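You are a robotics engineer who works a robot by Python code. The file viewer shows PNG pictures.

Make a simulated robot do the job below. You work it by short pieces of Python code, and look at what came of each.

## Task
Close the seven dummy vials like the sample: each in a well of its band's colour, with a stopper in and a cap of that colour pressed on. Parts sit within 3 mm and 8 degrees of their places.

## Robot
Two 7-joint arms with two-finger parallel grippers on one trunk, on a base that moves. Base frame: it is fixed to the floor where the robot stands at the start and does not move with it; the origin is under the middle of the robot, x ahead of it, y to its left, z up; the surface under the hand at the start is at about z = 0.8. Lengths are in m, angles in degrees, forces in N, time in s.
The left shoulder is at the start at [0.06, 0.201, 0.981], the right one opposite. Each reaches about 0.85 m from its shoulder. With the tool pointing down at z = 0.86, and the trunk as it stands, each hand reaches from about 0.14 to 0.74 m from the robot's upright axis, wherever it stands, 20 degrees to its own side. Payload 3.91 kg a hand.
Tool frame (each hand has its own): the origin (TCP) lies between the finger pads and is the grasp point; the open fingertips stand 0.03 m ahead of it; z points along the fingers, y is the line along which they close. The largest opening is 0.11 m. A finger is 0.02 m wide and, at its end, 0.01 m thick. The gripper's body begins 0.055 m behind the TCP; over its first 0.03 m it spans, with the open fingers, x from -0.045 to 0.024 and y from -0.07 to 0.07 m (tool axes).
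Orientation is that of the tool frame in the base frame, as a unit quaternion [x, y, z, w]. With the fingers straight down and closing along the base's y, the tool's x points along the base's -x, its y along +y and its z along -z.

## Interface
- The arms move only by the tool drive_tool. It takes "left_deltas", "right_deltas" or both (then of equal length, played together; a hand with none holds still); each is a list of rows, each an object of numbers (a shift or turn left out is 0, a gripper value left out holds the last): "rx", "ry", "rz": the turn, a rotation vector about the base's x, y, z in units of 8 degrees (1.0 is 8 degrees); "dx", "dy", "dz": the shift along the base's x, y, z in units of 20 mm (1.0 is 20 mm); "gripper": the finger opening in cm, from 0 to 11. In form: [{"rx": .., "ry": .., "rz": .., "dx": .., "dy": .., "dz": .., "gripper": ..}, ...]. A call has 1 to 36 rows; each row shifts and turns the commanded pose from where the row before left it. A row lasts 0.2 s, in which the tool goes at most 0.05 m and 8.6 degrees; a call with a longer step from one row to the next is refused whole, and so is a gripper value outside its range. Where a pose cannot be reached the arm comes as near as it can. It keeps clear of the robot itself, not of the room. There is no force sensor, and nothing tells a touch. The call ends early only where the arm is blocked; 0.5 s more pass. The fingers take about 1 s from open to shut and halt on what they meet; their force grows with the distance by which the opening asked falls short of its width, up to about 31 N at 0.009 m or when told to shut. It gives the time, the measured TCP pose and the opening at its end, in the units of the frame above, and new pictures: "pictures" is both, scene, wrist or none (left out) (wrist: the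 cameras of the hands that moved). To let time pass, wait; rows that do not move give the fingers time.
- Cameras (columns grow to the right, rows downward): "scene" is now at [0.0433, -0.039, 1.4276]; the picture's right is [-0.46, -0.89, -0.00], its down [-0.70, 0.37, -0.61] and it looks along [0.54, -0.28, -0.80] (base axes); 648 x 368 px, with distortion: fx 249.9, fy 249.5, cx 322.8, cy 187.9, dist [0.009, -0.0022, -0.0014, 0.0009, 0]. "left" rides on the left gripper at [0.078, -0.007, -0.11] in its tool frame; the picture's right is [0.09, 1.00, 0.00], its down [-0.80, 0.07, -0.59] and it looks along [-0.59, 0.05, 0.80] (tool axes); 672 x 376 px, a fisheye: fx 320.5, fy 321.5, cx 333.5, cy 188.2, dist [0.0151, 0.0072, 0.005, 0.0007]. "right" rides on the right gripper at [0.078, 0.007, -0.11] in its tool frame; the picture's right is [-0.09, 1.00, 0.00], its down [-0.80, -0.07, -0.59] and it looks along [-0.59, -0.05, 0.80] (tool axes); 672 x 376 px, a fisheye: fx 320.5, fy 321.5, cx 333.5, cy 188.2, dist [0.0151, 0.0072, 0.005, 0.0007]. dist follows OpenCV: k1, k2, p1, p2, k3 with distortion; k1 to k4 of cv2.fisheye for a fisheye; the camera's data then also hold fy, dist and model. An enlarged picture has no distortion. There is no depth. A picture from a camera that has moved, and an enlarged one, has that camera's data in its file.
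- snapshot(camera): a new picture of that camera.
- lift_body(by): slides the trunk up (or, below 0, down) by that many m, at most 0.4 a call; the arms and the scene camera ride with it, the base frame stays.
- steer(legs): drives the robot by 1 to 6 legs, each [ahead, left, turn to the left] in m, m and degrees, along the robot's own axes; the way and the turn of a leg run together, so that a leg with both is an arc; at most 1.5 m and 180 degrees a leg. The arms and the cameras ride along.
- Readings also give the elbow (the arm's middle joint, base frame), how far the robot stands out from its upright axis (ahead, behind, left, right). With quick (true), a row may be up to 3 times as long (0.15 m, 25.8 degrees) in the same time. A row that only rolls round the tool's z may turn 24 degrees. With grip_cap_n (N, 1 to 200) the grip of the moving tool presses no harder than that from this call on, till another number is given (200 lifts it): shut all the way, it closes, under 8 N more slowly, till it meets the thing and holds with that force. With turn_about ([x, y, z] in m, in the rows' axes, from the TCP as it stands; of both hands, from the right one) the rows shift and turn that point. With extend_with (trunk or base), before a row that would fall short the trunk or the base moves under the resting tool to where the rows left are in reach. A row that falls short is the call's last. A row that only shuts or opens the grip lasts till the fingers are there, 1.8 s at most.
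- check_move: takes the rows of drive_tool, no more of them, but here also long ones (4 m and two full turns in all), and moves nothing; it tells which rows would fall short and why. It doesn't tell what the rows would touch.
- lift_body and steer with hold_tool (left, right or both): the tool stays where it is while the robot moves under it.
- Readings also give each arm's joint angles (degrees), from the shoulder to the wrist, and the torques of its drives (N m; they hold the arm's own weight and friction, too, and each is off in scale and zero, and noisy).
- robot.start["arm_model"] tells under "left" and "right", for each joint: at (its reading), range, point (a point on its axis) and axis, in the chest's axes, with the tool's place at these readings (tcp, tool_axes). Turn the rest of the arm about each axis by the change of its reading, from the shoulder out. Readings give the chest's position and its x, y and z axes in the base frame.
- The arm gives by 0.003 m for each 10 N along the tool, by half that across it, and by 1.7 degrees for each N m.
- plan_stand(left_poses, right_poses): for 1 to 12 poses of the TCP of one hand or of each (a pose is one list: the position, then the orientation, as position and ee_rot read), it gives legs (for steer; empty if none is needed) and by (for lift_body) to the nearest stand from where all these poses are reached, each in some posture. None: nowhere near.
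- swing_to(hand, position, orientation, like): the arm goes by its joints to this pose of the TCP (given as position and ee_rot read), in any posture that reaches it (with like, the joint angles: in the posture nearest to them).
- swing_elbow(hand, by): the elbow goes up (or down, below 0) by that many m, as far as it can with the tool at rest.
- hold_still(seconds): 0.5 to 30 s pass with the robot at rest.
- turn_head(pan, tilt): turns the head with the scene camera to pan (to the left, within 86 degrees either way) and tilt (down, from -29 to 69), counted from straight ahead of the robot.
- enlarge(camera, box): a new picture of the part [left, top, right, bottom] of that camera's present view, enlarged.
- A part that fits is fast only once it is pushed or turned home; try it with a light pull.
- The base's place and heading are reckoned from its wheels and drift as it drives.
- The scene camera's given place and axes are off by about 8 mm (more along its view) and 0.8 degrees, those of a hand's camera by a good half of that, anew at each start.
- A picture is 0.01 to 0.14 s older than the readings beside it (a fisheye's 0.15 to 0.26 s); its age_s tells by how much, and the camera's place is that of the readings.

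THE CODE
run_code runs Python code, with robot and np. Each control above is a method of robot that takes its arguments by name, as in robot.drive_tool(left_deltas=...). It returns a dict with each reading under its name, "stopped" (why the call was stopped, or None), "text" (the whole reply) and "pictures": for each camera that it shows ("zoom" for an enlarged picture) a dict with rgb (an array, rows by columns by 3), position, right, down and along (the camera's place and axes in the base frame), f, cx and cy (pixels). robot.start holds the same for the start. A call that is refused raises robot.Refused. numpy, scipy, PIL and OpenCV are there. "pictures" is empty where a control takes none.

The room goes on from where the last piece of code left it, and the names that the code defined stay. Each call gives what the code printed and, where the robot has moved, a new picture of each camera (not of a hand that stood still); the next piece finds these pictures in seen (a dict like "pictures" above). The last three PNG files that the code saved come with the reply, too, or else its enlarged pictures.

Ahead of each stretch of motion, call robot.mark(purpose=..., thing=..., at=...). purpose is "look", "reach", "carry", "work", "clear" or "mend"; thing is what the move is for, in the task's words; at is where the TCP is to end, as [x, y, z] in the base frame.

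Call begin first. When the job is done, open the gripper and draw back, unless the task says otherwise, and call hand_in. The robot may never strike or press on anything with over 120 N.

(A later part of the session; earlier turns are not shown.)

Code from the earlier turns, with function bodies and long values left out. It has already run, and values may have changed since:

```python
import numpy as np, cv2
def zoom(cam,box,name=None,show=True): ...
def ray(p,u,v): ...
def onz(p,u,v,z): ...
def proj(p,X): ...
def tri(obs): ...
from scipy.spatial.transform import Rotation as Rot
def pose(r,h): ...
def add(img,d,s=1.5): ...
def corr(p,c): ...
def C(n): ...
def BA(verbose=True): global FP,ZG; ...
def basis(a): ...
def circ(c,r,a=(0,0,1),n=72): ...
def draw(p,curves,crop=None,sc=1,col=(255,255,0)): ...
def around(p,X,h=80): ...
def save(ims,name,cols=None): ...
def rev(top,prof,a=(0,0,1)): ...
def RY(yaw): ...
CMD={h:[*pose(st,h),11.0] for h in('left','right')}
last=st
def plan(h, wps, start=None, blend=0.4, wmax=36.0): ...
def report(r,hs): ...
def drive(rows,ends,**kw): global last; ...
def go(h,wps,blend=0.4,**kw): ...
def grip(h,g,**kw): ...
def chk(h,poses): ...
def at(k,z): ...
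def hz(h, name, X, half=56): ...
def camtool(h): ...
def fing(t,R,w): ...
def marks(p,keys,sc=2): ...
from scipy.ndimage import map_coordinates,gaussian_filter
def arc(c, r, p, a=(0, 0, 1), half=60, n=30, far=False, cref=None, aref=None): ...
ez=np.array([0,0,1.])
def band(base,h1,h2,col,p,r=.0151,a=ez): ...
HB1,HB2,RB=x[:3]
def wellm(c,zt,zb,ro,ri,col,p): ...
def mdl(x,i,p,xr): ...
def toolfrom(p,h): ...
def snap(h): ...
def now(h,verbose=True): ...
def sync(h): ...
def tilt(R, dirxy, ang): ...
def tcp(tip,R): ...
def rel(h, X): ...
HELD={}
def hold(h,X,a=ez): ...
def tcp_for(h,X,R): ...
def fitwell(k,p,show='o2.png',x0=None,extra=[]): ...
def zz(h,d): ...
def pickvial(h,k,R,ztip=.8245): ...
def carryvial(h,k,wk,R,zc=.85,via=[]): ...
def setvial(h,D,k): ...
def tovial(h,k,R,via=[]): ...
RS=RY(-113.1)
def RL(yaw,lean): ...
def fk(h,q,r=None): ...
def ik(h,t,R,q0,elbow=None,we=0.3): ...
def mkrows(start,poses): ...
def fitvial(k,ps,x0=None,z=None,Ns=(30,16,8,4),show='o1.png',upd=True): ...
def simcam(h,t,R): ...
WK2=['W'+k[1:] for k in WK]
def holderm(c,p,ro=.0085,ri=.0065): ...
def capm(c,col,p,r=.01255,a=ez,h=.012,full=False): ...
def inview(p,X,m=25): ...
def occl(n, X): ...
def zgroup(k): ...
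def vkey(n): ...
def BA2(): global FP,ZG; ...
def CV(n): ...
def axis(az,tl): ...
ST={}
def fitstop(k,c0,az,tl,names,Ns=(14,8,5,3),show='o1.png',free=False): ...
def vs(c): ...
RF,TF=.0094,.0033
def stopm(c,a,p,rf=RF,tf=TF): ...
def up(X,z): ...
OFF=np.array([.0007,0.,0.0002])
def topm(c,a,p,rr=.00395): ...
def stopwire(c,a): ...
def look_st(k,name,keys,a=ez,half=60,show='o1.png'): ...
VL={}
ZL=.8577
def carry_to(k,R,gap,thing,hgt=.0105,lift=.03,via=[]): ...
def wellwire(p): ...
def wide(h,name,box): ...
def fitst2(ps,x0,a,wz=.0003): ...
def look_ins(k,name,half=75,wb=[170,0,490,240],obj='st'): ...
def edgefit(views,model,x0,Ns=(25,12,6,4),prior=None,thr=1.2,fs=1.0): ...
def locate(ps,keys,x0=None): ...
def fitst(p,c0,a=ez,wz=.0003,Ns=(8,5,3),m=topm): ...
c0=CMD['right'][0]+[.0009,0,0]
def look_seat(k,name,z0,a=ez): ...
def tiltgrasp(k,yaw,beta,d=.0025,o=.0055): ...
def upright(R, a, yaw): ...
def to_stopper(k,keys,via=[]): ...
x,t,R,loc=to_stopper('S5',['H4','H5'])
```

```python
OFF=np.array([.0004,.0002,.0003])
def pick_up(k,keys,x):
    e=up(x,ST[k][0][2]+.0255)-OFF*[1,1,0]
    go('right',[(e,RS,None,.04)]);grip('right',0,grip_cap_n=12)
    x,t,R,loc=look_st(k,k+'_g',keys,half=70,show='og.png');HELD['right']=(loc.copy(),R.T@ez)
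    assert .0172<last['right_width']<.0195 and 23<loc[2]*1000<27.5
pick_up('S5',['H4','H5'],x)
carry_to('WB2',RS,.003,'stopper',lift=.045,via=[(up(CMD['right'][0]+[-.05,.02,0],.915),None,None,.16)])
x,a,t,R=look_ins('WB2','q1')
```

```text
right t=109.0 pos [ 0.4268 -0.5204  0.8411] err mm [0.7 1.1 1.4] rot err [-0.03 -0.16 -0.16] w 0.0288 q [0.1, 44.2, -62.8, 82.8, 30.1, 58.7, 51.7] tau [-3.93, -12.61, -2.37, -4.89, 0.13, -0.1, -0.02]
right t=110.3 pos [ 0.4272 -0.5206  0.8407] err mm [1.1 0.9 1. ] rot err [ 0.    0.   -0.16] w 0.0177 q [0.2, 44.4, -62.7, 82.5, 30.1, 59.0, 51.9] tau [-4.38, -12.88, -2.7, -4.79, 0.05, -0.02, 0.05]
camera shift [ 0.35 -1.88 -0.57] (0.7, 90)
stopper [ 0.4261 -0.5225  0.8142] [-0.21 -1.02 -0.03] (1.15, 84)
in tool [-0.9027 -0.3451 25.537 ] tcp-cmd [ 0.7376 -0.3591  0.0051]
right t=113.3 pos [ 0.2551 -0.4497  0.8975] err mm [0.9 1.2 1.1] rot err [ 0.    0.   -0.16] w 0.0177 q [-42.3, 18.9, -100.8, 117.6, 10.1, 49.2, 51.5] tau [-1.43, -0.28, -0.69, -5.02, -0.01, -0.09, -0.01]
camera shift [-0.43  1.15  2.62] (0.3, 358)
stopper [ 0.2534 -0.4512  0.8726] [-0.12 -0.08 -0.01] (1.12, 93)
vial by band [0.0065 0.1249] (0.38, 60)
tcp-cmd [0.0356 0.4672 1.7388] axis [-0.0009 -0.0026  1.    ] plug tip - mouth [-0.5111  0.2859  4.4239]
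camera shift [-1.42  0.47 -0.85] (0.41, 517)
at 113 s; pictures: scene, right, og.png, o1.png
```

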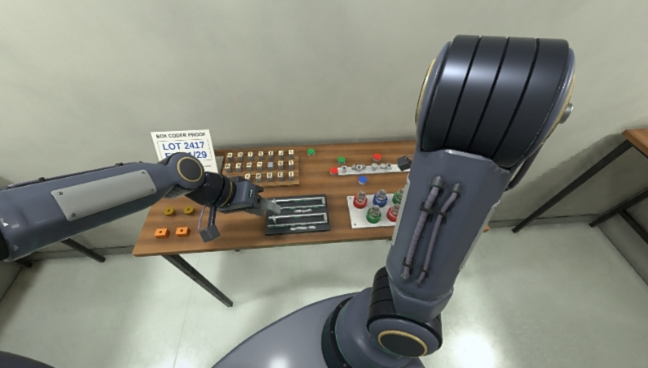

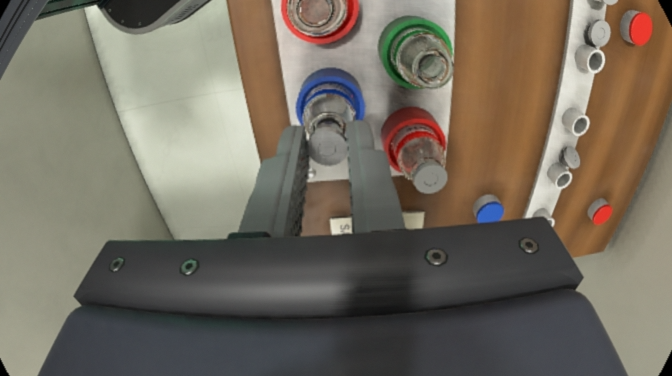

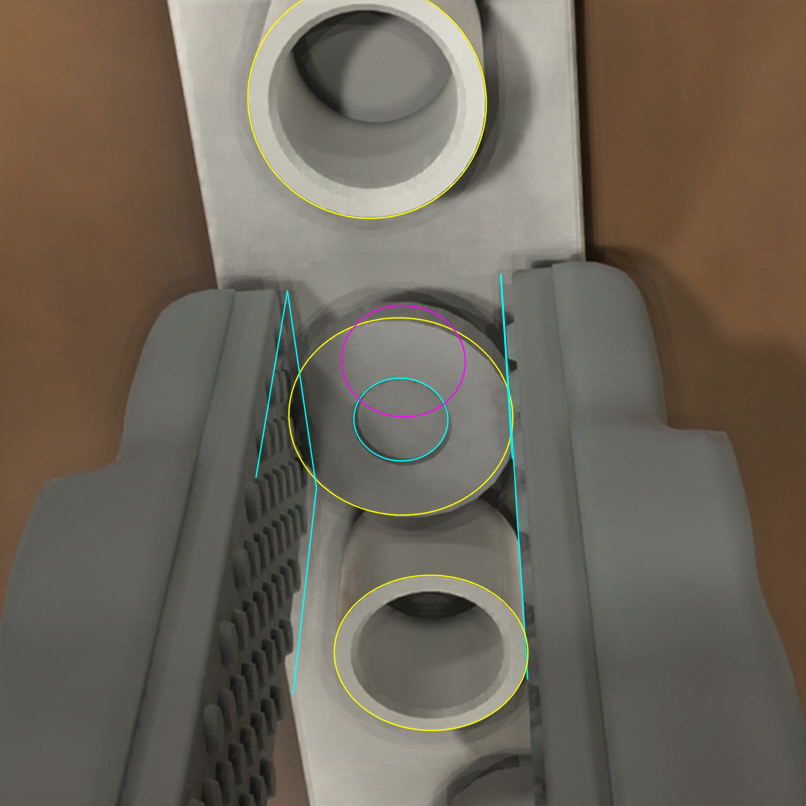

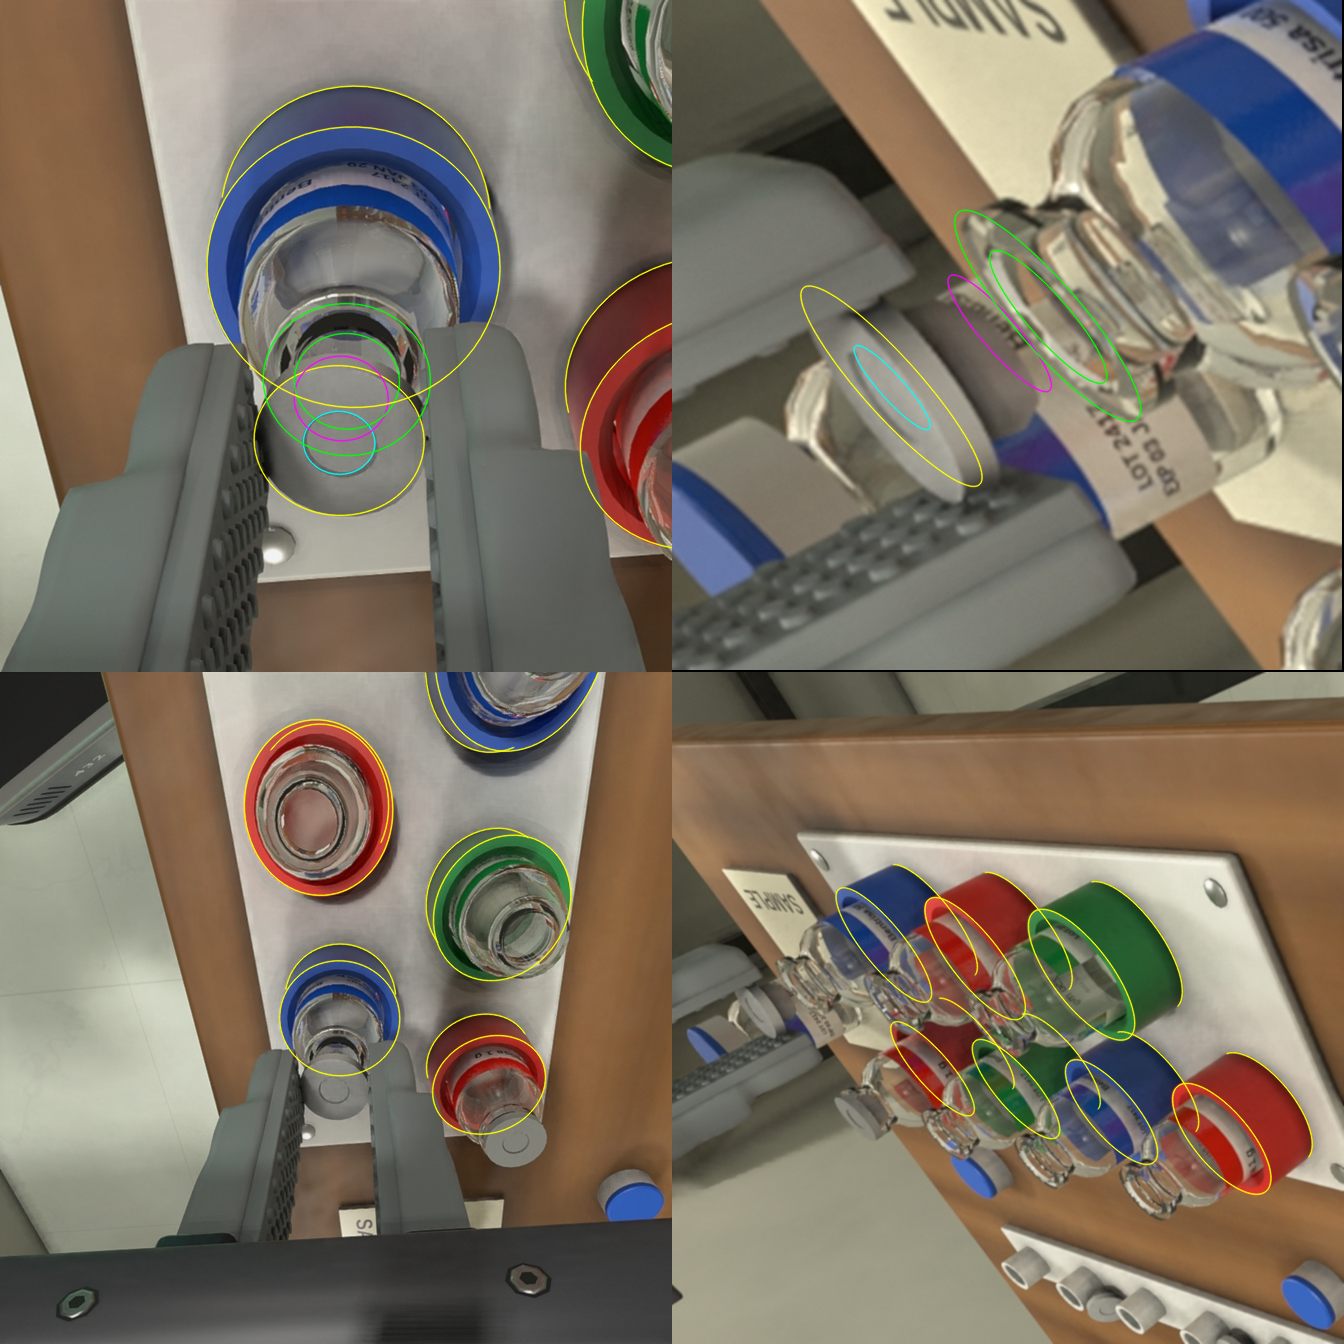

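```python
def bothm(c,a,p):
    o=topm(c,a,p) if (p['position']-c)@a>0 else []
    P,rad=arc(c-a*TF,RF,p,a,half=60,n=24);o.append((P,P+a*.001,None));return o
def ax2(u): v=np.array([u[0],u[1],1.]);return v/np.linalg.norm(v)
def fit5(ps,c0,a0,Ns=(16,10,6,4,3),wa=.15,wp=.003):
    x0=np.array([*c0,a0[0]/a0[2],a0[1]/a0[2]])
    x,q=edgefit(ps,lambda x,i,p,xr: bothm(x[:3],ax2(x[3:]),p),x0,Ns,prior=lambda x:np.concatenate([(x[:3]-x0[:3])/wp,(x[3:]-x0[3:])/wa]),thr=.6)
    a=ax2(x[3:]);print('fit5',x[:3],((x[:3]-c0)*1000).round(2),'axis',a,'tilt',np.degrees(np.arccos(a[2])).round(1),q);return x[:3],a
def views(k,name):
    p=hz('right',name,up(VL[k],.86),70);pw=wide('right',name+'w',[170,0,490,240])
    (p,pw),sh=locate([p,pw],[k]+[j for j in WK2 if j!=k])
    pl=hz('left',name+'L',up(VL[k],.86),28);plw=wide('left',name+'Lw',[115,30,245,140]);(plw,pl),_=locate([plw,pl],WK2)
    t,R=toolfrom(snap('right'),'right');return p,pl,t+sh,R
def showst(p,pl,x,a,k,name='o1.png'):
    lip=[(circ(VL[k],.01),(0,255,0)),(circ(VL[k],.0063),(0,255,0))]
    w=stopwire(x,a)+[arc(x-a*TF,RF,pl,a,half=80)[0]]
    save([draw(p,stopwire(x,a)+lip,around(p,x-a*.005,150),2.2),draw(pl,w+lip,around(pl,x-a*.007,150),2.2)],name)
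p,pl,t,R=views('WB2','q1')
x,a=fit5([p,pl],x,ax2([.1,-.05]))
print('plug tip - mouth',(x-a*.0105-VL['WB2'])*1000,'axis in tool',R.T@a,R.T@(x-t)*1000);showst(p,pl,x,a,'WB2')
```

```text
camera shift [-0.42  1.15  2.61] (0.28, 358)
camera shift [-1.42  0.46 -0.86] (0.41, 513)
fit5 [ 0.2539 -0.4508  0.874 ] [0.47 0.42 1.36] axis [-0.1063  0.0205  0.9941] tilt 6.2 (0.36, 235)
plug tip - mouth [1.062 0.46  5.842] axis in tool [-0.021  -0.1084 -0.9939] [-0.4563 -0.1632 24.1887]
at 113 s; pictures: o1.png
```

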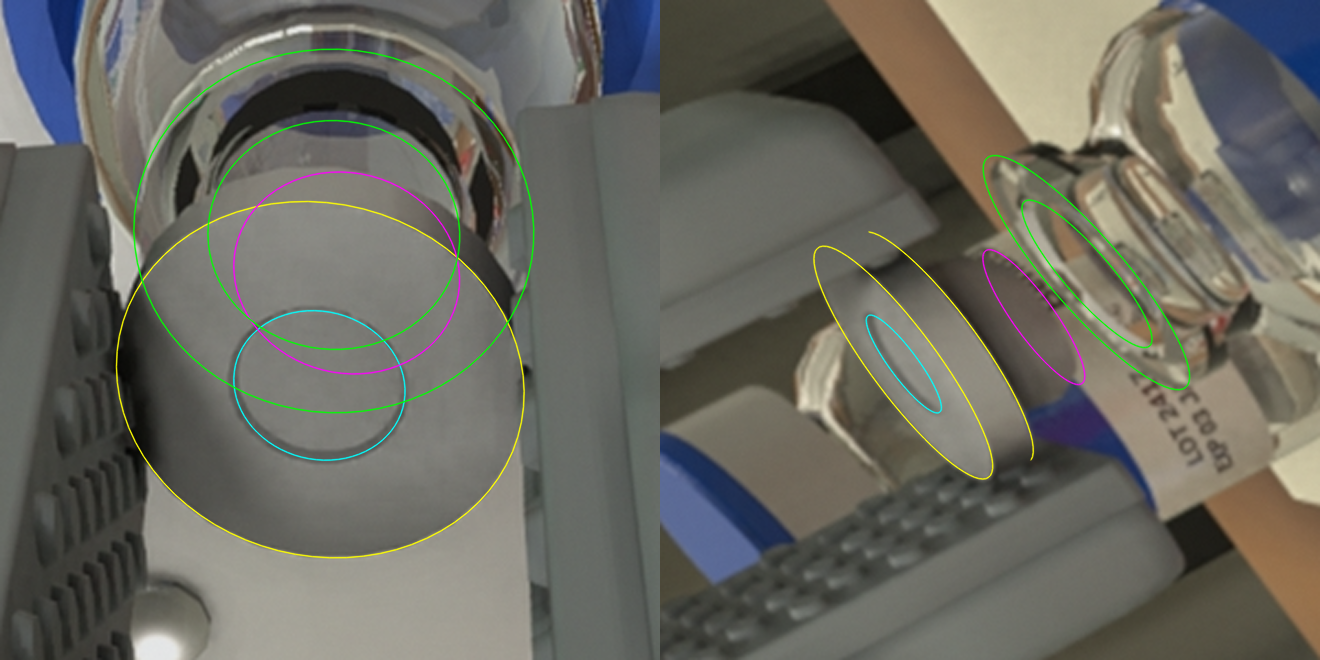

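```python
def insert(k,name,x,a,t,depth=.0042):
    R=CMD['right'][1];d=VL[k]-(x-a*.009);err=t-CMD['right'][0]
    c0=CMD['right'][0]+[d[0],d[1],0];dz=VL[k][2]-depth-(x-a*.0105)[2]+(err[2]-.0008)*.7
    go('right',[(c0+[0,0,min(-.001,dz*.25)],R,None,.02),(c0+[0,0,dz],R,None,.015)])
    p,pl,t,R=views(k,name)
    x,a=fit5([p,pl],t+R@HELD['right'][0],R@HELD['right'][1],Ns=(8,5,3),wa=.05,wp=.001)
    tip=x-a*.0105-VL[k];print('plug tip - mouth',tip*1000,'tcp-cmd',(t-CMD['right'][0])*1000);showst(p,pl,x,a,k,'o2.png');return tip
def release(k,name):
    robot.mark(purpose='clear',thing='stopper',at=CMD['right'][0].tolist());grip('right',2.9)
    p,pl,t,R=views(k,name);x,a=fit5([p,pl],up(VL[k],ZL+.0033),ez,Ns=(12,6,3),wa=.05)
    print('top above lip',(x-VL[k])*1000);showst(p,pl,x,a,k);SEAT[k]=x;return x,a
SEAT={'WR2':np.array([.2918,-.5,.8609])}
HELD['right']=(R.T@(x-t),R.T@a)
tip=insert('WB2','q2',x,a,t)
if tip[2]<-.0025: release('WB2','q3')
```

```text
right t=114.7 pos [ 0.2543 -0.4503  0.8882] err mm [1.  1.1 1.2] rot err [ 0.    0.   -0.16] w 0.0177 q [-39.0, 18.5, -97.4, 118.3, 10.1, 47.4, 51.5] tau [-1.91, -0.68, -0.92, -4.7, 0.03, 0.06, 0.04]
camera shift [0.55 0.27 1.48] (0.26, 344)
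camera shift [-1.34  0.39 -0.96] (0.42, 514)
fit5 [ 0.2531 -0.4515  0.8646] [-0.02 -0.13 -0.27] axis [-0.0997  0.0243  0.9947] tilt 5.9 (0.57, 238)
plug tip - mouth [ 0.2305 -0.3234 -3.563 ] tcp-cmd [0.2297 0.4318 1.9941]
right t=115.7 pos [ 0.2544 -0.4505  0.8884] err mm [1.1 0.9 1.4] rot err [ 0.1   0.06 -0.16] w 0.0285 q [-39.0, 18.6, -97.4, 118.2, 10.1, 47.5, 51.5] tau [-1.54, -0.38, -0.68, -4.56, 0.03, -0.01, 0.03]
camera shift [0.62 0.19 0.81] (0.26, 336)
camera shift [-1.39  0.53 -0.83] (0.44, 517)
fit5 [ 0.2537 -0.4514  0.861 ] [-0.24  0.07 -0.02] axis [0.0102 0.0155 0.9998] tilt 1.1 (0.63, 239)
top above lip [-0.2422  0.0687  3.2843]
at 116 s; pictures: scene, right, o2.png, o1.png
```

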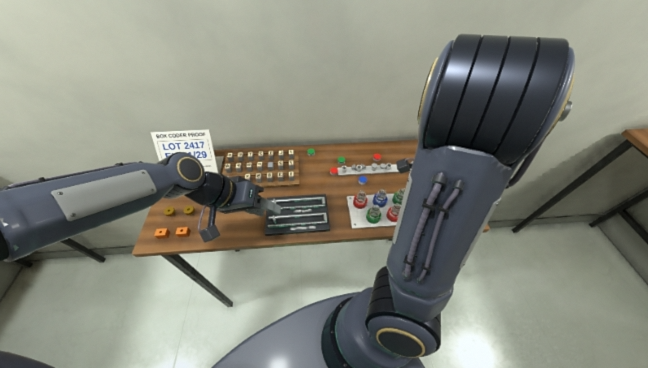

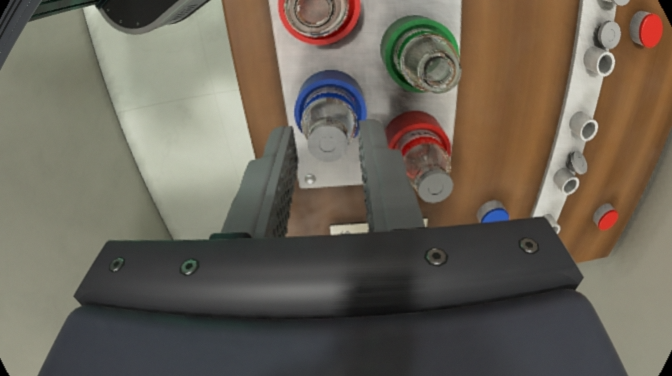

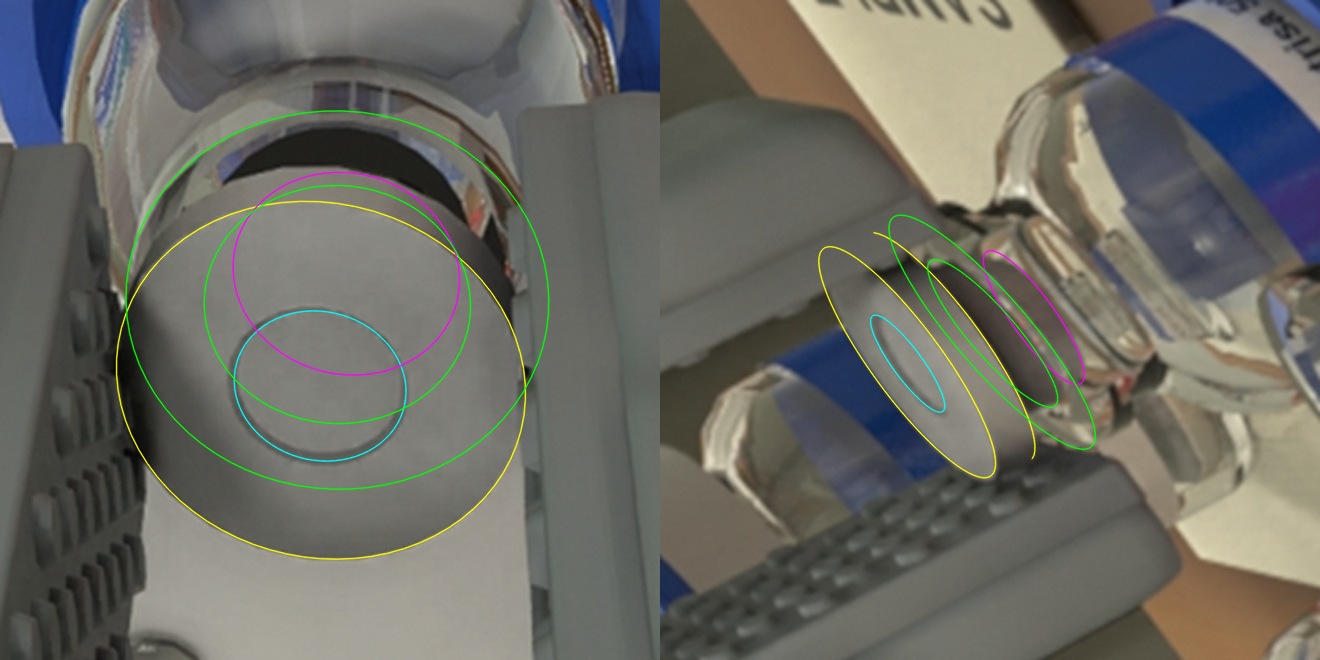

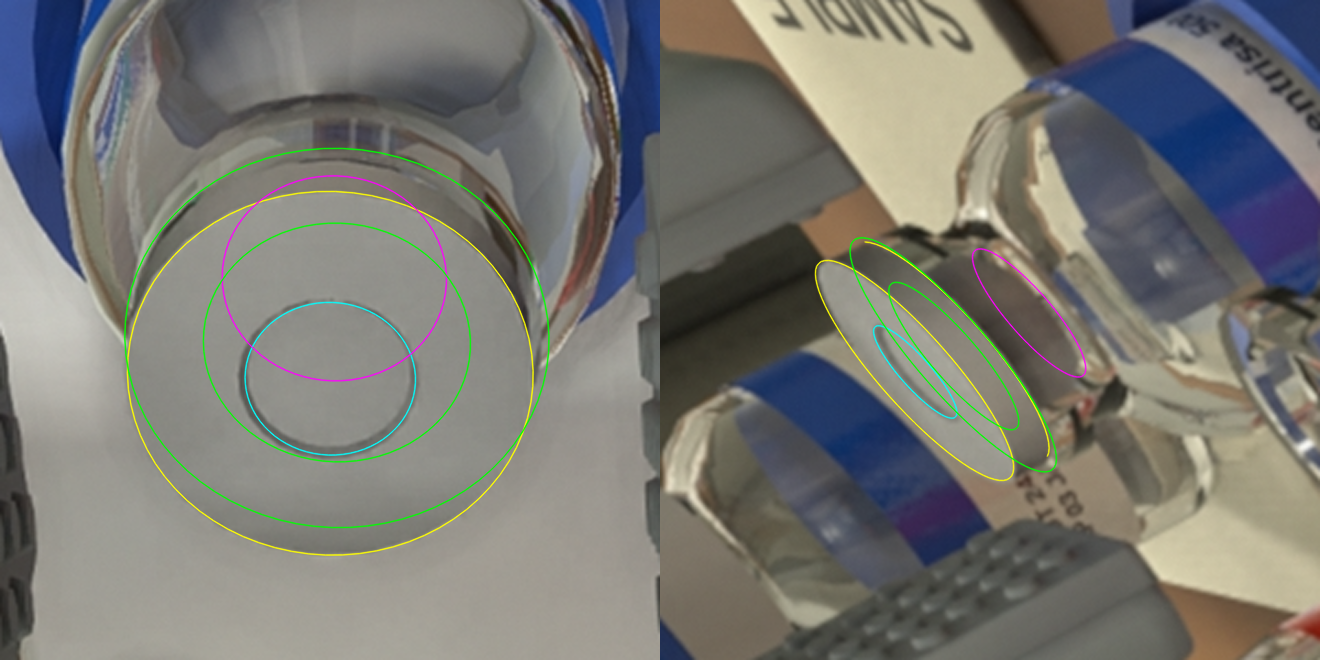

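```python
def to_stopper(k,keys,far=.09):
    c=ST[k][0]-OFF;c0=CMD['right'][0];e=up(c,c[2]+.041);d=e-c0;d[2]=0;d/=np.linalg.norm(d)
    robot.mark(purpose='reach',thing='stopper',at=up(c,c[2]+.0253).tolist())
    go('right',[(up(c0,.909),None,None,.09),(up(c0+d*far,.912),None,None,.17),(e+[0,0,.022],RS,2.9,.17),(e,RS,None,.07)])
    return look_st(k,k+'_h',keys,half=70)
x,t,R,loc=to_stopper('S4',['H4'],far=.11)
```

```text
right t=118.3 pos [ 0.4487 -0.4772  0.856 ] err mm [-0.   3.3  1.1] rot err [-0.13 -0.22 -0.16] w 0.0285 q [-6.9, 43.5, -63.1, 84.5, 27.7, 58.9, 58.5] tau [-4.78, -12.85, -2.44, -4.64, 0.06, -0.1, -0.01]
camera shift [0.88 0.05 0.77] (0.14, 47)
stopper [ 0.4494 -0.48    0.8144] [0.26 0.33 0.23] (0.86, 100)
in tool [-0.5448 -0.1907 42.2677] tcp-cmd [0.9508 1.0346 1.8005]
at 118 s; pictures: scene, right, o1.png
```

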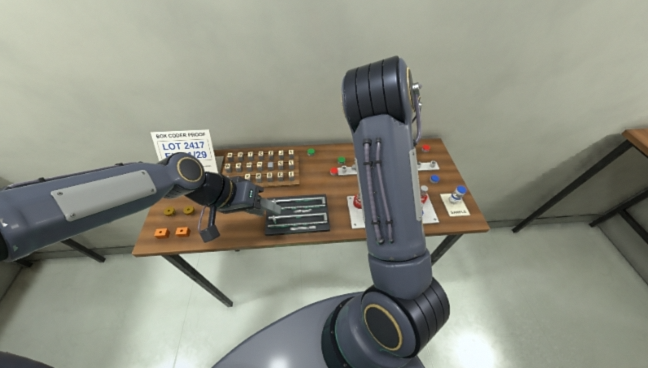

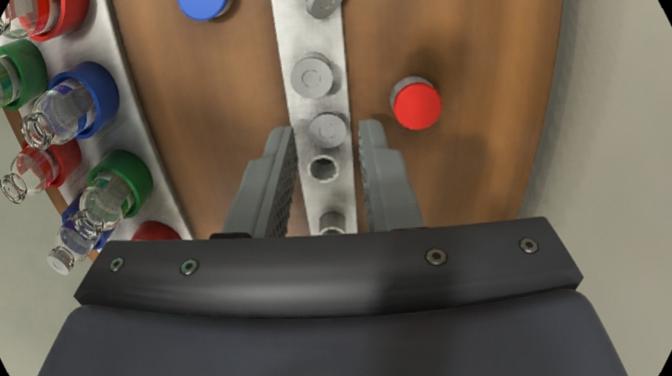

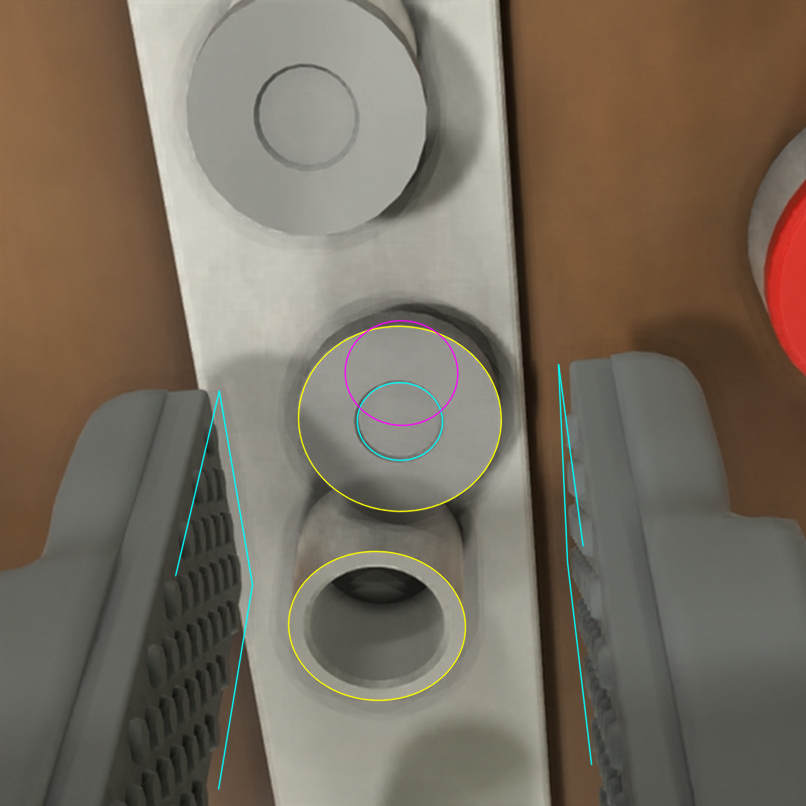

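```python
def hover(k,name):
    p,pl,t,R=views(k,name)
    x,a=fit5([p,pl],t+R@HELD['right'][0],R@HELD['right'][1]);HELD['right']=(R.T@(x-t),R.T@a)
    v,q=edgefit([p,pl],lambda x,i,p,xr: band(up(x,.8049),HB1,HB2,k[1],p,RB),VL[k][:2],(8,5,3),thr=4);print('vial by band',(v-VL[k][:2])*1000,q)
    if q[0]<.7 and q[1]>40 and np.linalg.norm(v-VL[k][:2])<.0015: VL[k][:2]=.5*(v+VL[k][:2])
    print('plug tip - mouth',(x-a*.0105-VL[k])*1000,'in tool',HELD['right'][0]*1000,HELD['right'][1],'tcp-cmd',(t-CMD['right'][0])*1000);showst(p,pl,x,a,k)
    return x,a,t
pick_up('S4',['H4'],x)
carry_to('WR3',RS,.002,'stopper',lift=.045,via=[(up(CMD['right'][0]+[-.05,.025,0],.915),None,None,.16)])
x,a,t=hover('WR3','t1')
```

```text
right t=119.5 pos [ 0.45   -0.4805  0.8402] err mm [ 1.  -0.3  0.5] rot err [-0.13 -0.22 -0.16] w 0.0285 q [-5.6, 44.7, -61.8, 84.9, 28.6, 57.1, 57.8] tau [-4.18, -12.38, -2.35, -4.41, 0.11, -0.1, 0.02]
right t=120.9 pos [ 0.4504 -0.4803  0.8401] err mm [ 1.4 -0.1  0.4] rot err [-0.1  -0.06 -0.16] w 0.0177 q [-5.5, 44.8, -61.8, 84.7, 28.6, 57.4, 57.9] tau [-4.6, -12.5, -2.54, -4.77, 0.03, -0.02, 0.06]
camera shift [-0.81 -0.45  0.49] (0.12, 44)
stopper [ 0.4492 -0.4808  0.8143] [ 0.06 -0.46  0.06] (1.15, 95)
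in tool [-0.9498 -0.2763 25.6789] tcp-cmd [0.8531 0.1679 0.2376]
right t=123.8 pos [ 0.2792 -0.3942  0.8961] err mm [1.6 0.5 0.5] rot err [-0.1  -0.06 -0.16] w 0.0177 q [-55.0, 21.9, -102.7, 122.4, 10.2, 47.9, 61.6] tau [-1.8, -0.26, -0.87, -4.86, -0.01, -0.05, 0.02]
camera shift [-0.36  0.06  2.72] (0.41, 484)
camera shift [-1.49  0.65 -0.8 ] (0.51, 591)
fit5 [ 0.277  -0.3954  0.8733] [0.13 0.1  0.61] axis [-0.0307  0.1835  0.9825] tilt 10.7 (1.06, 216)
vial by band [0.0846 0.0154] (1.05, 108)
plug tip - mouth [-0.038  -2.0588  5.2607] in tool [-0.804  -0.1954 25.0692] [ 0.155  -0.1015 -0.9827] tcp-cmd [-0.0557 -0.0091  2.7662]
at 124 s; pictures: scene, right, og.png, o1.png
```

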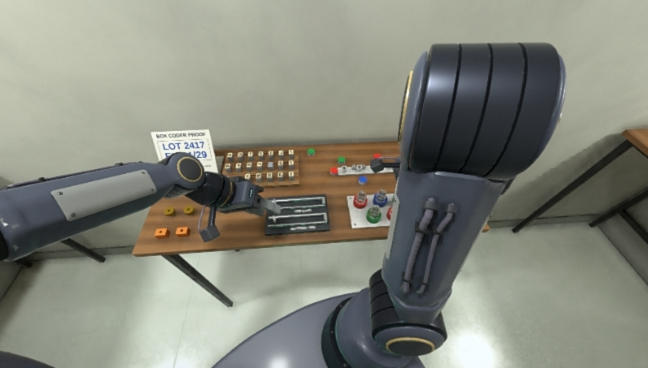

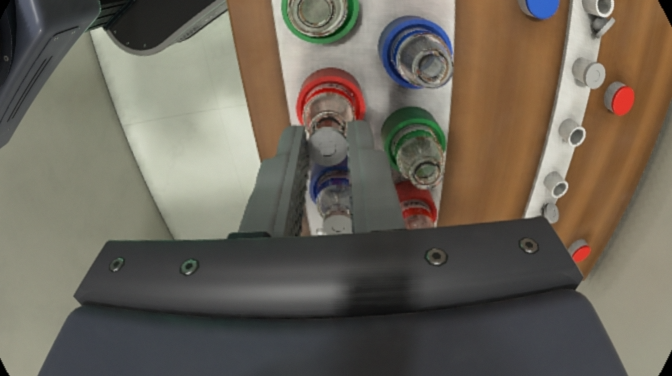

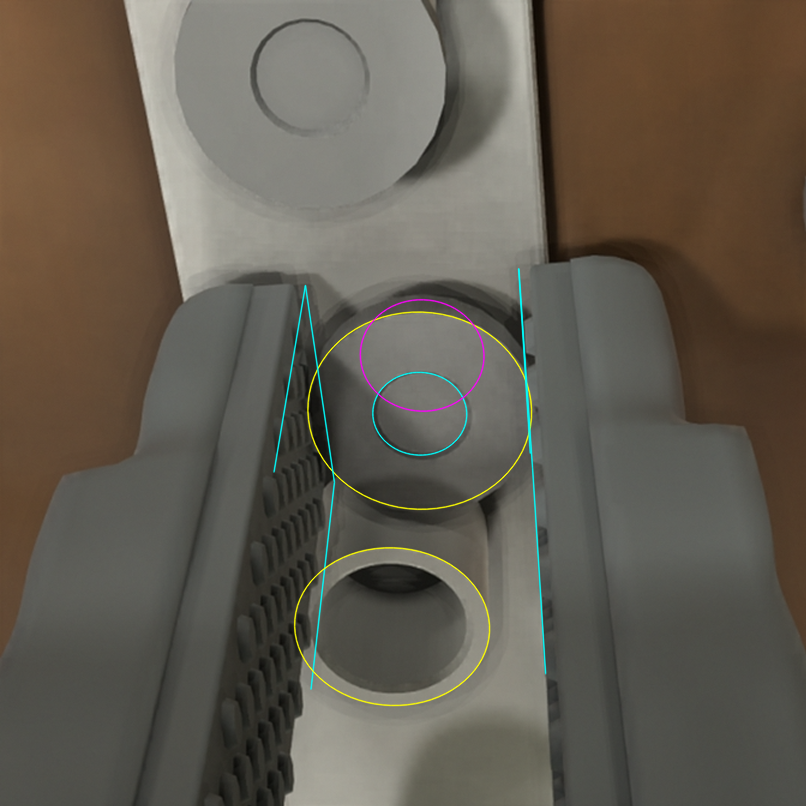

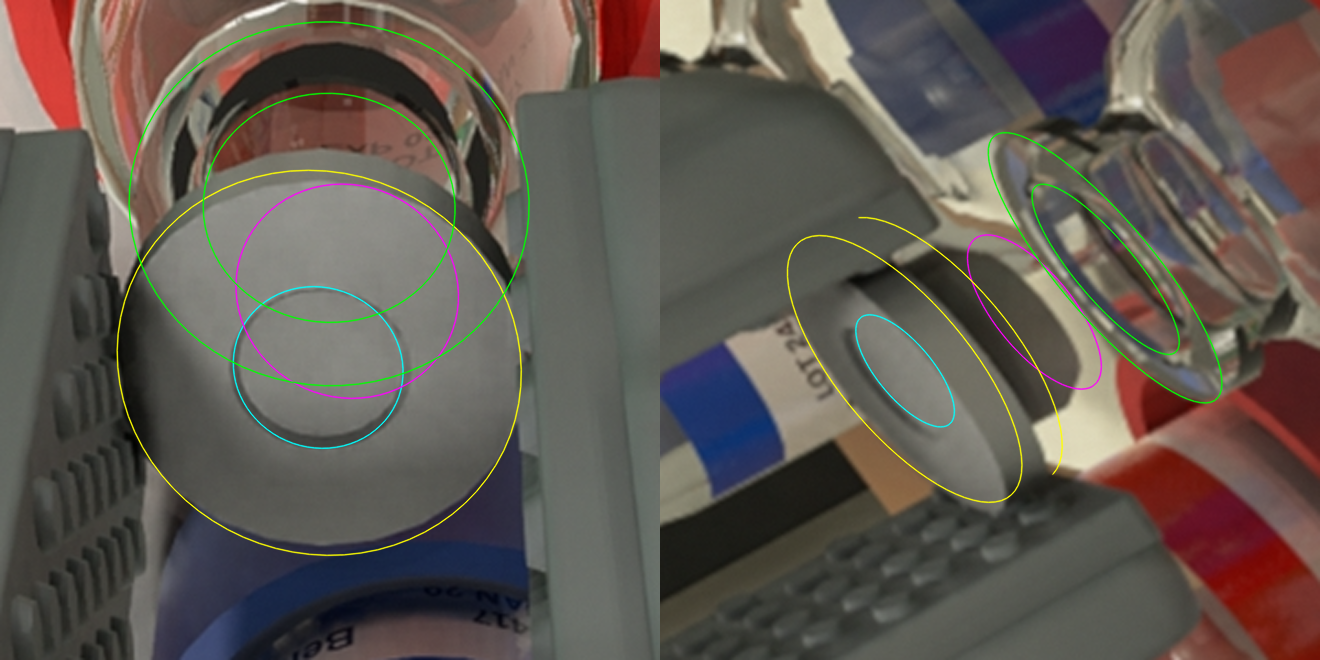

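```python
def escore(ps,model):
    tot=[]
    for i,p in enumerate(ps):
        im=p.get('_g')
        if im is None: im=p['_g']=gaussian_filter(p['rgb'].astype(float),(1,1,0))
        for P,Pin,ch in model(p):
            uv=proj(p,P);tg=np.gradient(uv,axis=0);n=np.stack([-tg[:,1],tg[:,0]],1);n/=np.linalg.norm(n,axis=1,keepdims=True)+1e-9
            f=lambda s:np.stack([map_coordinates(im[...,c],(uv+s*n).T[::-1],order=1,mode='nearest') for c in range(3)],-1)
            tot.append(np.log1p(np.linalg.norm(f(1.2)-f(-1.2),axis=1)/3))
    return float(np.concatenate(tot).mean())
_fit5=fit5
import io,contextlib
def fit5(ps,c0,a0,Ns=(8,5,3),wa=.15,wp=.003,R=None,multi=False):
    if not multi: return _fit5(ps,c0,a0,Ns,wa,wp)
    cam=ps[0]['position'];los=(c0-cam)/np.linalg.norm(c0-cam);R=CMD['right'][1];out=[]
    for dl in(-.0016,0,.0012):
        for roll,pit in((0,0),(-6,0),(6,0),(0,7),(0,-7)):
            a=Rot.from_rotvec(np.cross(ez,R[:,1])*np.radians(roll)+R[:,1]*np.radians(pit)).apply(a0)
            with contextlib.redirect_stdout(io.StringIO()): x,a=_fit5(ps,c0+los*dl,a,Ns,wa,wp)
            out.append((escore(ps,lambda p:bothm(x,a,p)),x,a))
    out.sort(key=lambda o:-o[0]);print([round(o[0],2) for o in out])
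    return _fit5(ps,out[0][1],out[0][2],(4,3),wa,wp)
def hover(k,name):
    p,pl,t,R=views(k,name)
    x,a=fit5([p,pl],t+R@HELD['right'][0],R@HELD['right'][1],multi=True);HELD['right']=(R.T@(x-t),R.T@a)
    v,q=edgefit([p,pl],lambda x,i,p,xr: band(up(x,.8049),HB1,HB2,k[1],p,RB),VL[k][:2],(8,5,3),thr=4);print('vial by band',(v-VL[k][:2])*1000,q)
    if q[0]<.7 and q[1]>40 and np.linalg.norm(v-VL[k][:2])<.0015: VL[k][:2]=.5*(v+VL[k][:2])
    print('plug tip - mouth',(x-a*.0105-VL[k])*1000,'in tool',HELD['right'][0]*1000,HELD['right'][1],'tcp-cmd',(t-CMD['right'][0])*1000);showst(p,pl,x,a,k)
    return x,a,t
HELD['right']=(np.array([-.0008,-.0002,.0252]),np.array([0,0,-1.]))
x,a,t=hover('WR3','t1')
```

```text
camera shift [-0.36  0.07  2.71] (0.41, 488)
camera shift [-1.49  0.63 -0.82] (0.53, 595)
[2.18, 2.17, 2.17, 2.17, 2.17, 1.9, 1.75, 1.74, 1.7, 1.66, 1.64, 1.64, 1.58, 1.56, 1.51]
fit5 [ 0.2775 -0.3949  0.8747] [ 0.02 -0.01 -0.01] axis [-0.0091  0.0073  0.9999] tilt 0.7 (0.42, 238)
vial by band [0.0838 0.0199] (1.1, 108)
plug tip - mouth [0.1817 0.3676 6.5445] in tool [-0.1018 -0.0099 23.5916] [ 0.0016 -0.012  -0.9999] tcp-cmd [-0.0583 -0.0067  2.7562]
at 124 s; pictures: o1.png
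```

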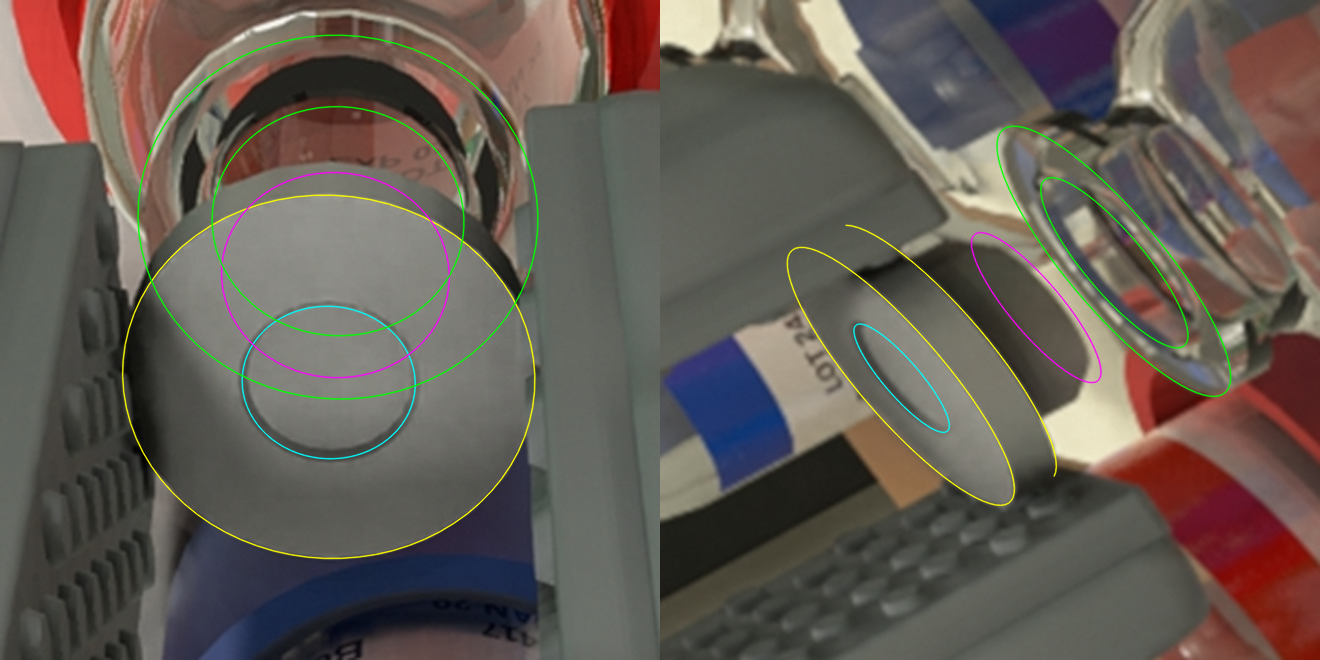

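```python
def insert(k,name,x,a,t,depth=.004):
    R=CMD['right'][1];d=VL[k]-(x-a*.009)
    c0=CMD['right'][0]+[d[0],d[1],0];dz=VL[k][2]-depth-(x-a*.0105)[2]+.0004
    go('right',[(c0+[0,0,min(-.001,dz*.25)],R,None,.02),(c0+[0,0,dz],R,None,.015)])
    p,pl,t,R=views(k,name)
    x,a=fit5([p,pl],t+R@HELD['right'][0],R@HELD['right'][1],Ns=(8,5,3),wa=.05,wp=.001)
    tip=x-a*.0105-VL[k];print('plug tip - mouth',tip*1000,'tcp-cmd',(t-CMD['right'][0])*1000);showst(p,pl,x,a,k,'o2.png');return tip
def release(k,name):
    robot.mark(purpose='clear',thing='stopper',at=CMD['right'][0].tolist());grip('right',2.9)
    p,pl,t,R=views(k,name);x,a=fit5([p,pl],up(VL[k],ZL+.0033),ez,Ns=(12,6,3),wa=.05)
    print('top above lip',(x-VL[k])*1000);showst(p,pl,x,a,k,'os.png');SEAT[k]=x
    assert abs(x[2]-ZL-.0033)<.001 and a[2]>.997
tip=insert('WR3','t2',x,a,t)
assert tip[2]<-.0025
release('WR3','t3')
x,t,R,loc=to_stopper('S3',['H4','H2'],far=.11)
```

```text
right t=125.5 pos [ 0.2787 -0.3948  0.8888] err mm [1.2 0.3 3.4] rot err [-0.1  -0.06 -0.16] w 0.0177 q [-51.9, 21.5, -99.4, 123.0, 10.2, 46.1, 61.7] tau [-0.92, -0.03, -0.32, -3.33, 0.02, 0.07, 0.07]
camera shift [0.49 0.21 0.2 ] (0.4, 463)
camera shift [-1.59 -0.42 -1.26] (0.51, 575)
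fit5 [ 0.2774 -0.3954  0.8635] [-0.19 -0.41 -0.98] axis [-0.005   0.012   0.9999] tilt 0.7 (0.56, 237)
plug tip - mouth [ 0.0462 -0.2546 -4.6558] tcp-cmd [0.2475 0.1913 2.6791]
right t=126.2 pos [ 0.279  -0.3943  0.8878] err mm [1.5 0.8 2.4] rot err [-0.06  0.1  -0.06] w 0.029 q [-51.6, 21.6, -99.0, 122.8, 10.2, 46.2, 61.8] tau [-1.04, -0.24, -0.27, -2.96, 0.07, -0.04, 0.04]
camera shift [-0.23 -0.32  0.13] (0.42, 482)
camera shift [-1.65 -0.51 -1.31] (0.49, 588)
fit5 [ 0.2775 -0.3949  0.8618] [0.08 0.41 0.82] axis [-0.0533  0.0015  0.9986] tilt 3.1 (1.35, 215)
top above lip [0.0779 0.4069 4.1192]
right t=128.7 pos [ 0.4566 -0.4499  0.8638] err mm [-0.2  0.9  1.1] rot err [ 0.    0.   -0.06] w 0.029 q [-11.7, 42.6, -63.3, 86.3, 25.7, 59.0, 62.8] tau [-4.68, -11.43, -2.21, -4.65, 0.13, -0.1, 0.07]
camera shift [-1.04 -0.25  0.69] (0.27, 21)
stopper [ 0.4571 -0.4509  0.8218] [-0.13 -0.31 -0.2 ] (0.9, 100)
in tool [ 1.5783  0.9019 41.7513] tcp-cmd [-1.1443 -1.1957  0.8569]
at 129 s; pictures: scene, right, o2.png, os.png, o1.png
```

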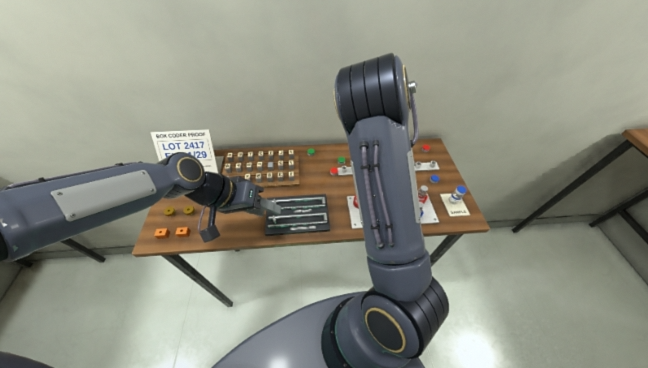

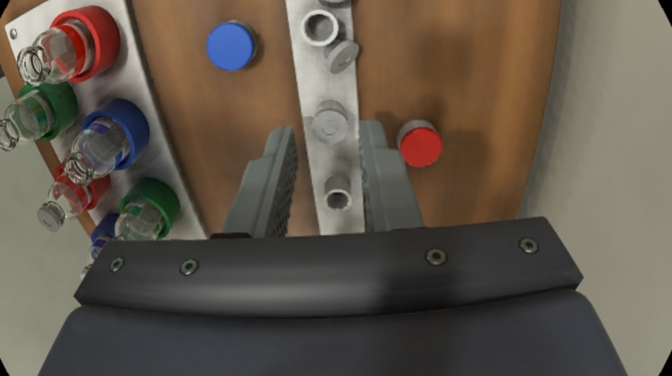

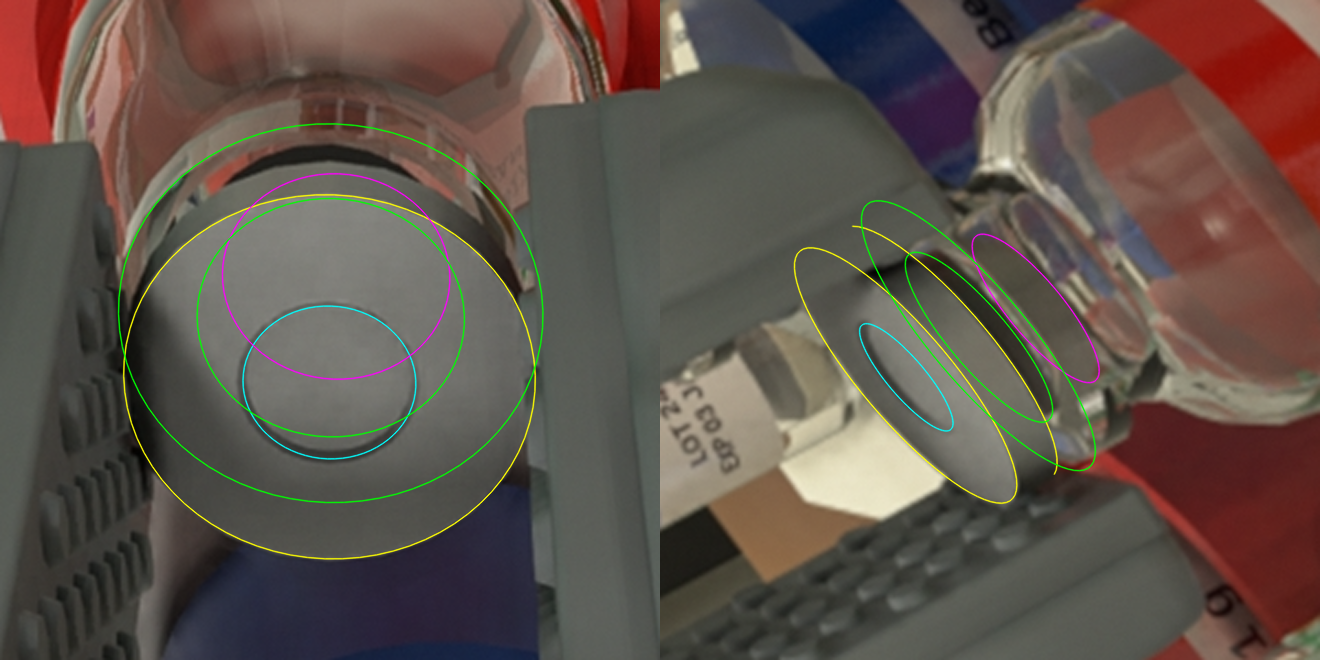

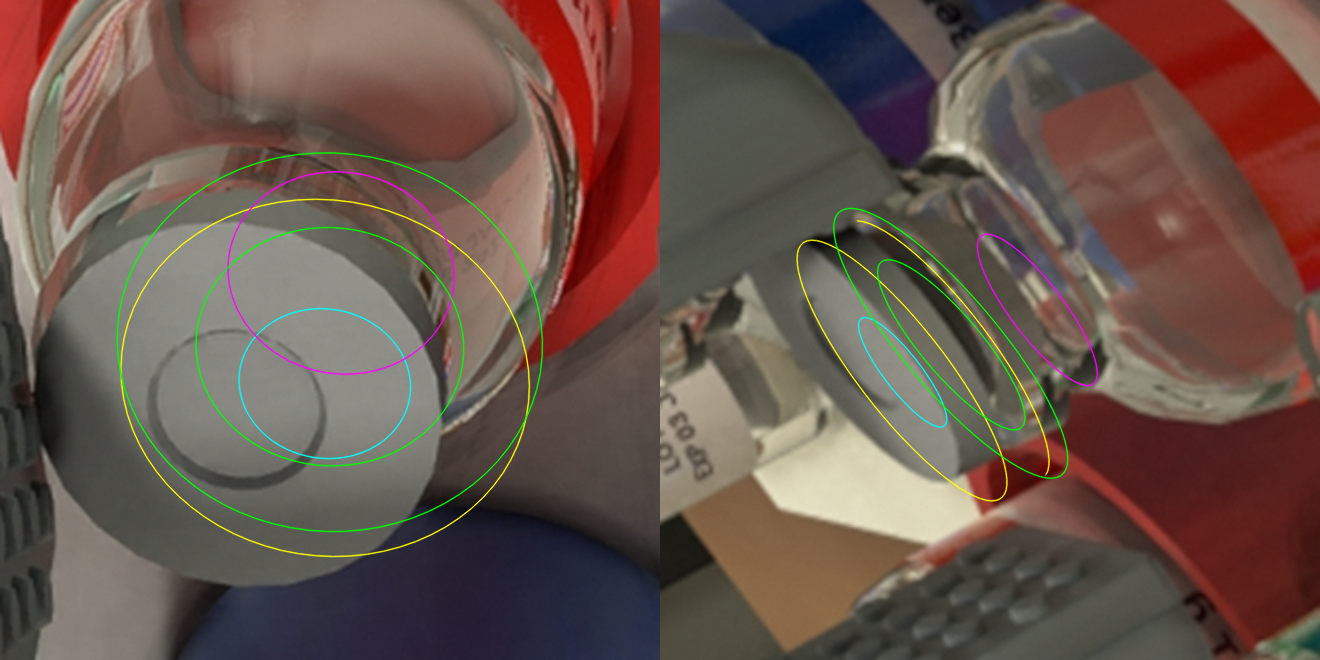

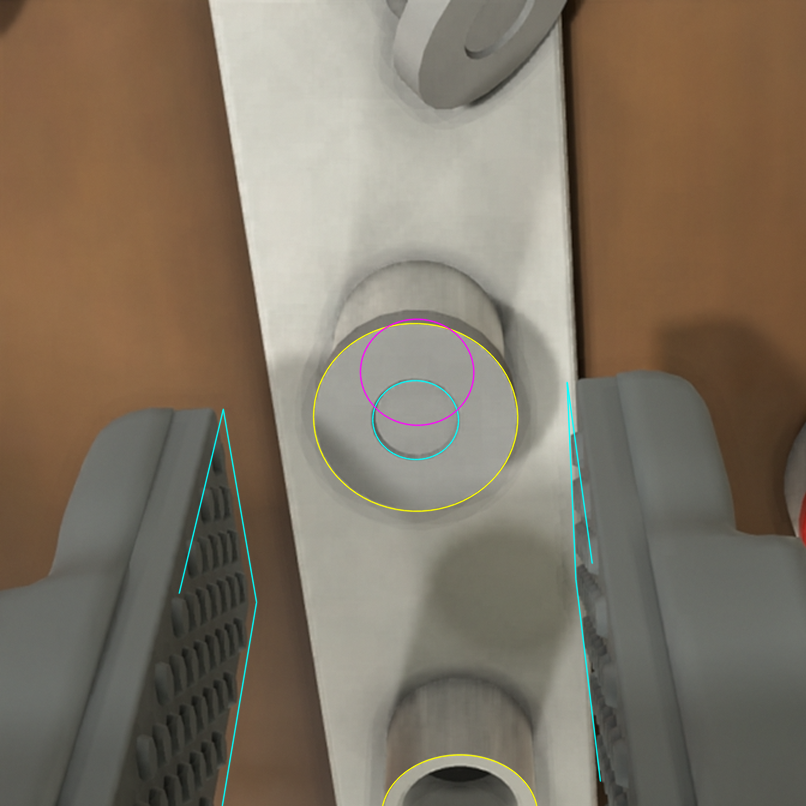

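```python
def leftcheck(ks,name,z=ZL+.0033):
    plw=wide('left',name+'Lw',[115,30,245,140]);(plw,),sh=locate([plw],WK2);ims=[];out={}
    for k in ks:
        pl=hz('left',name+k,up(VL[k],.85),28);pl=dict(pl,position=pl['position']+sh);out[k]=pl
        x=up(VL[k],z)
        ims.append(draw(pl,[circ(x,RF)]+[c[0] for c in band(up(x,.8049),HB1,HB2,k[1],pl,RB)],around(pl,up(x,.848),190),1.3))
    save(ims,'o1.png',3);return out
o=leftcheck(['WR3','WB2','WR2'],'u1')
zz('right',dict(u2=[10,150,122,262]))
save(draw(C('u2'),[circ(up(VL['WR3'],ZL+.0033),RF)]),'o2.png')
```

```text
camera shift [-1.54 -0.47 -1.28] (0.51, 413)
at 129 s; pictures: o1.png, o2.png
```

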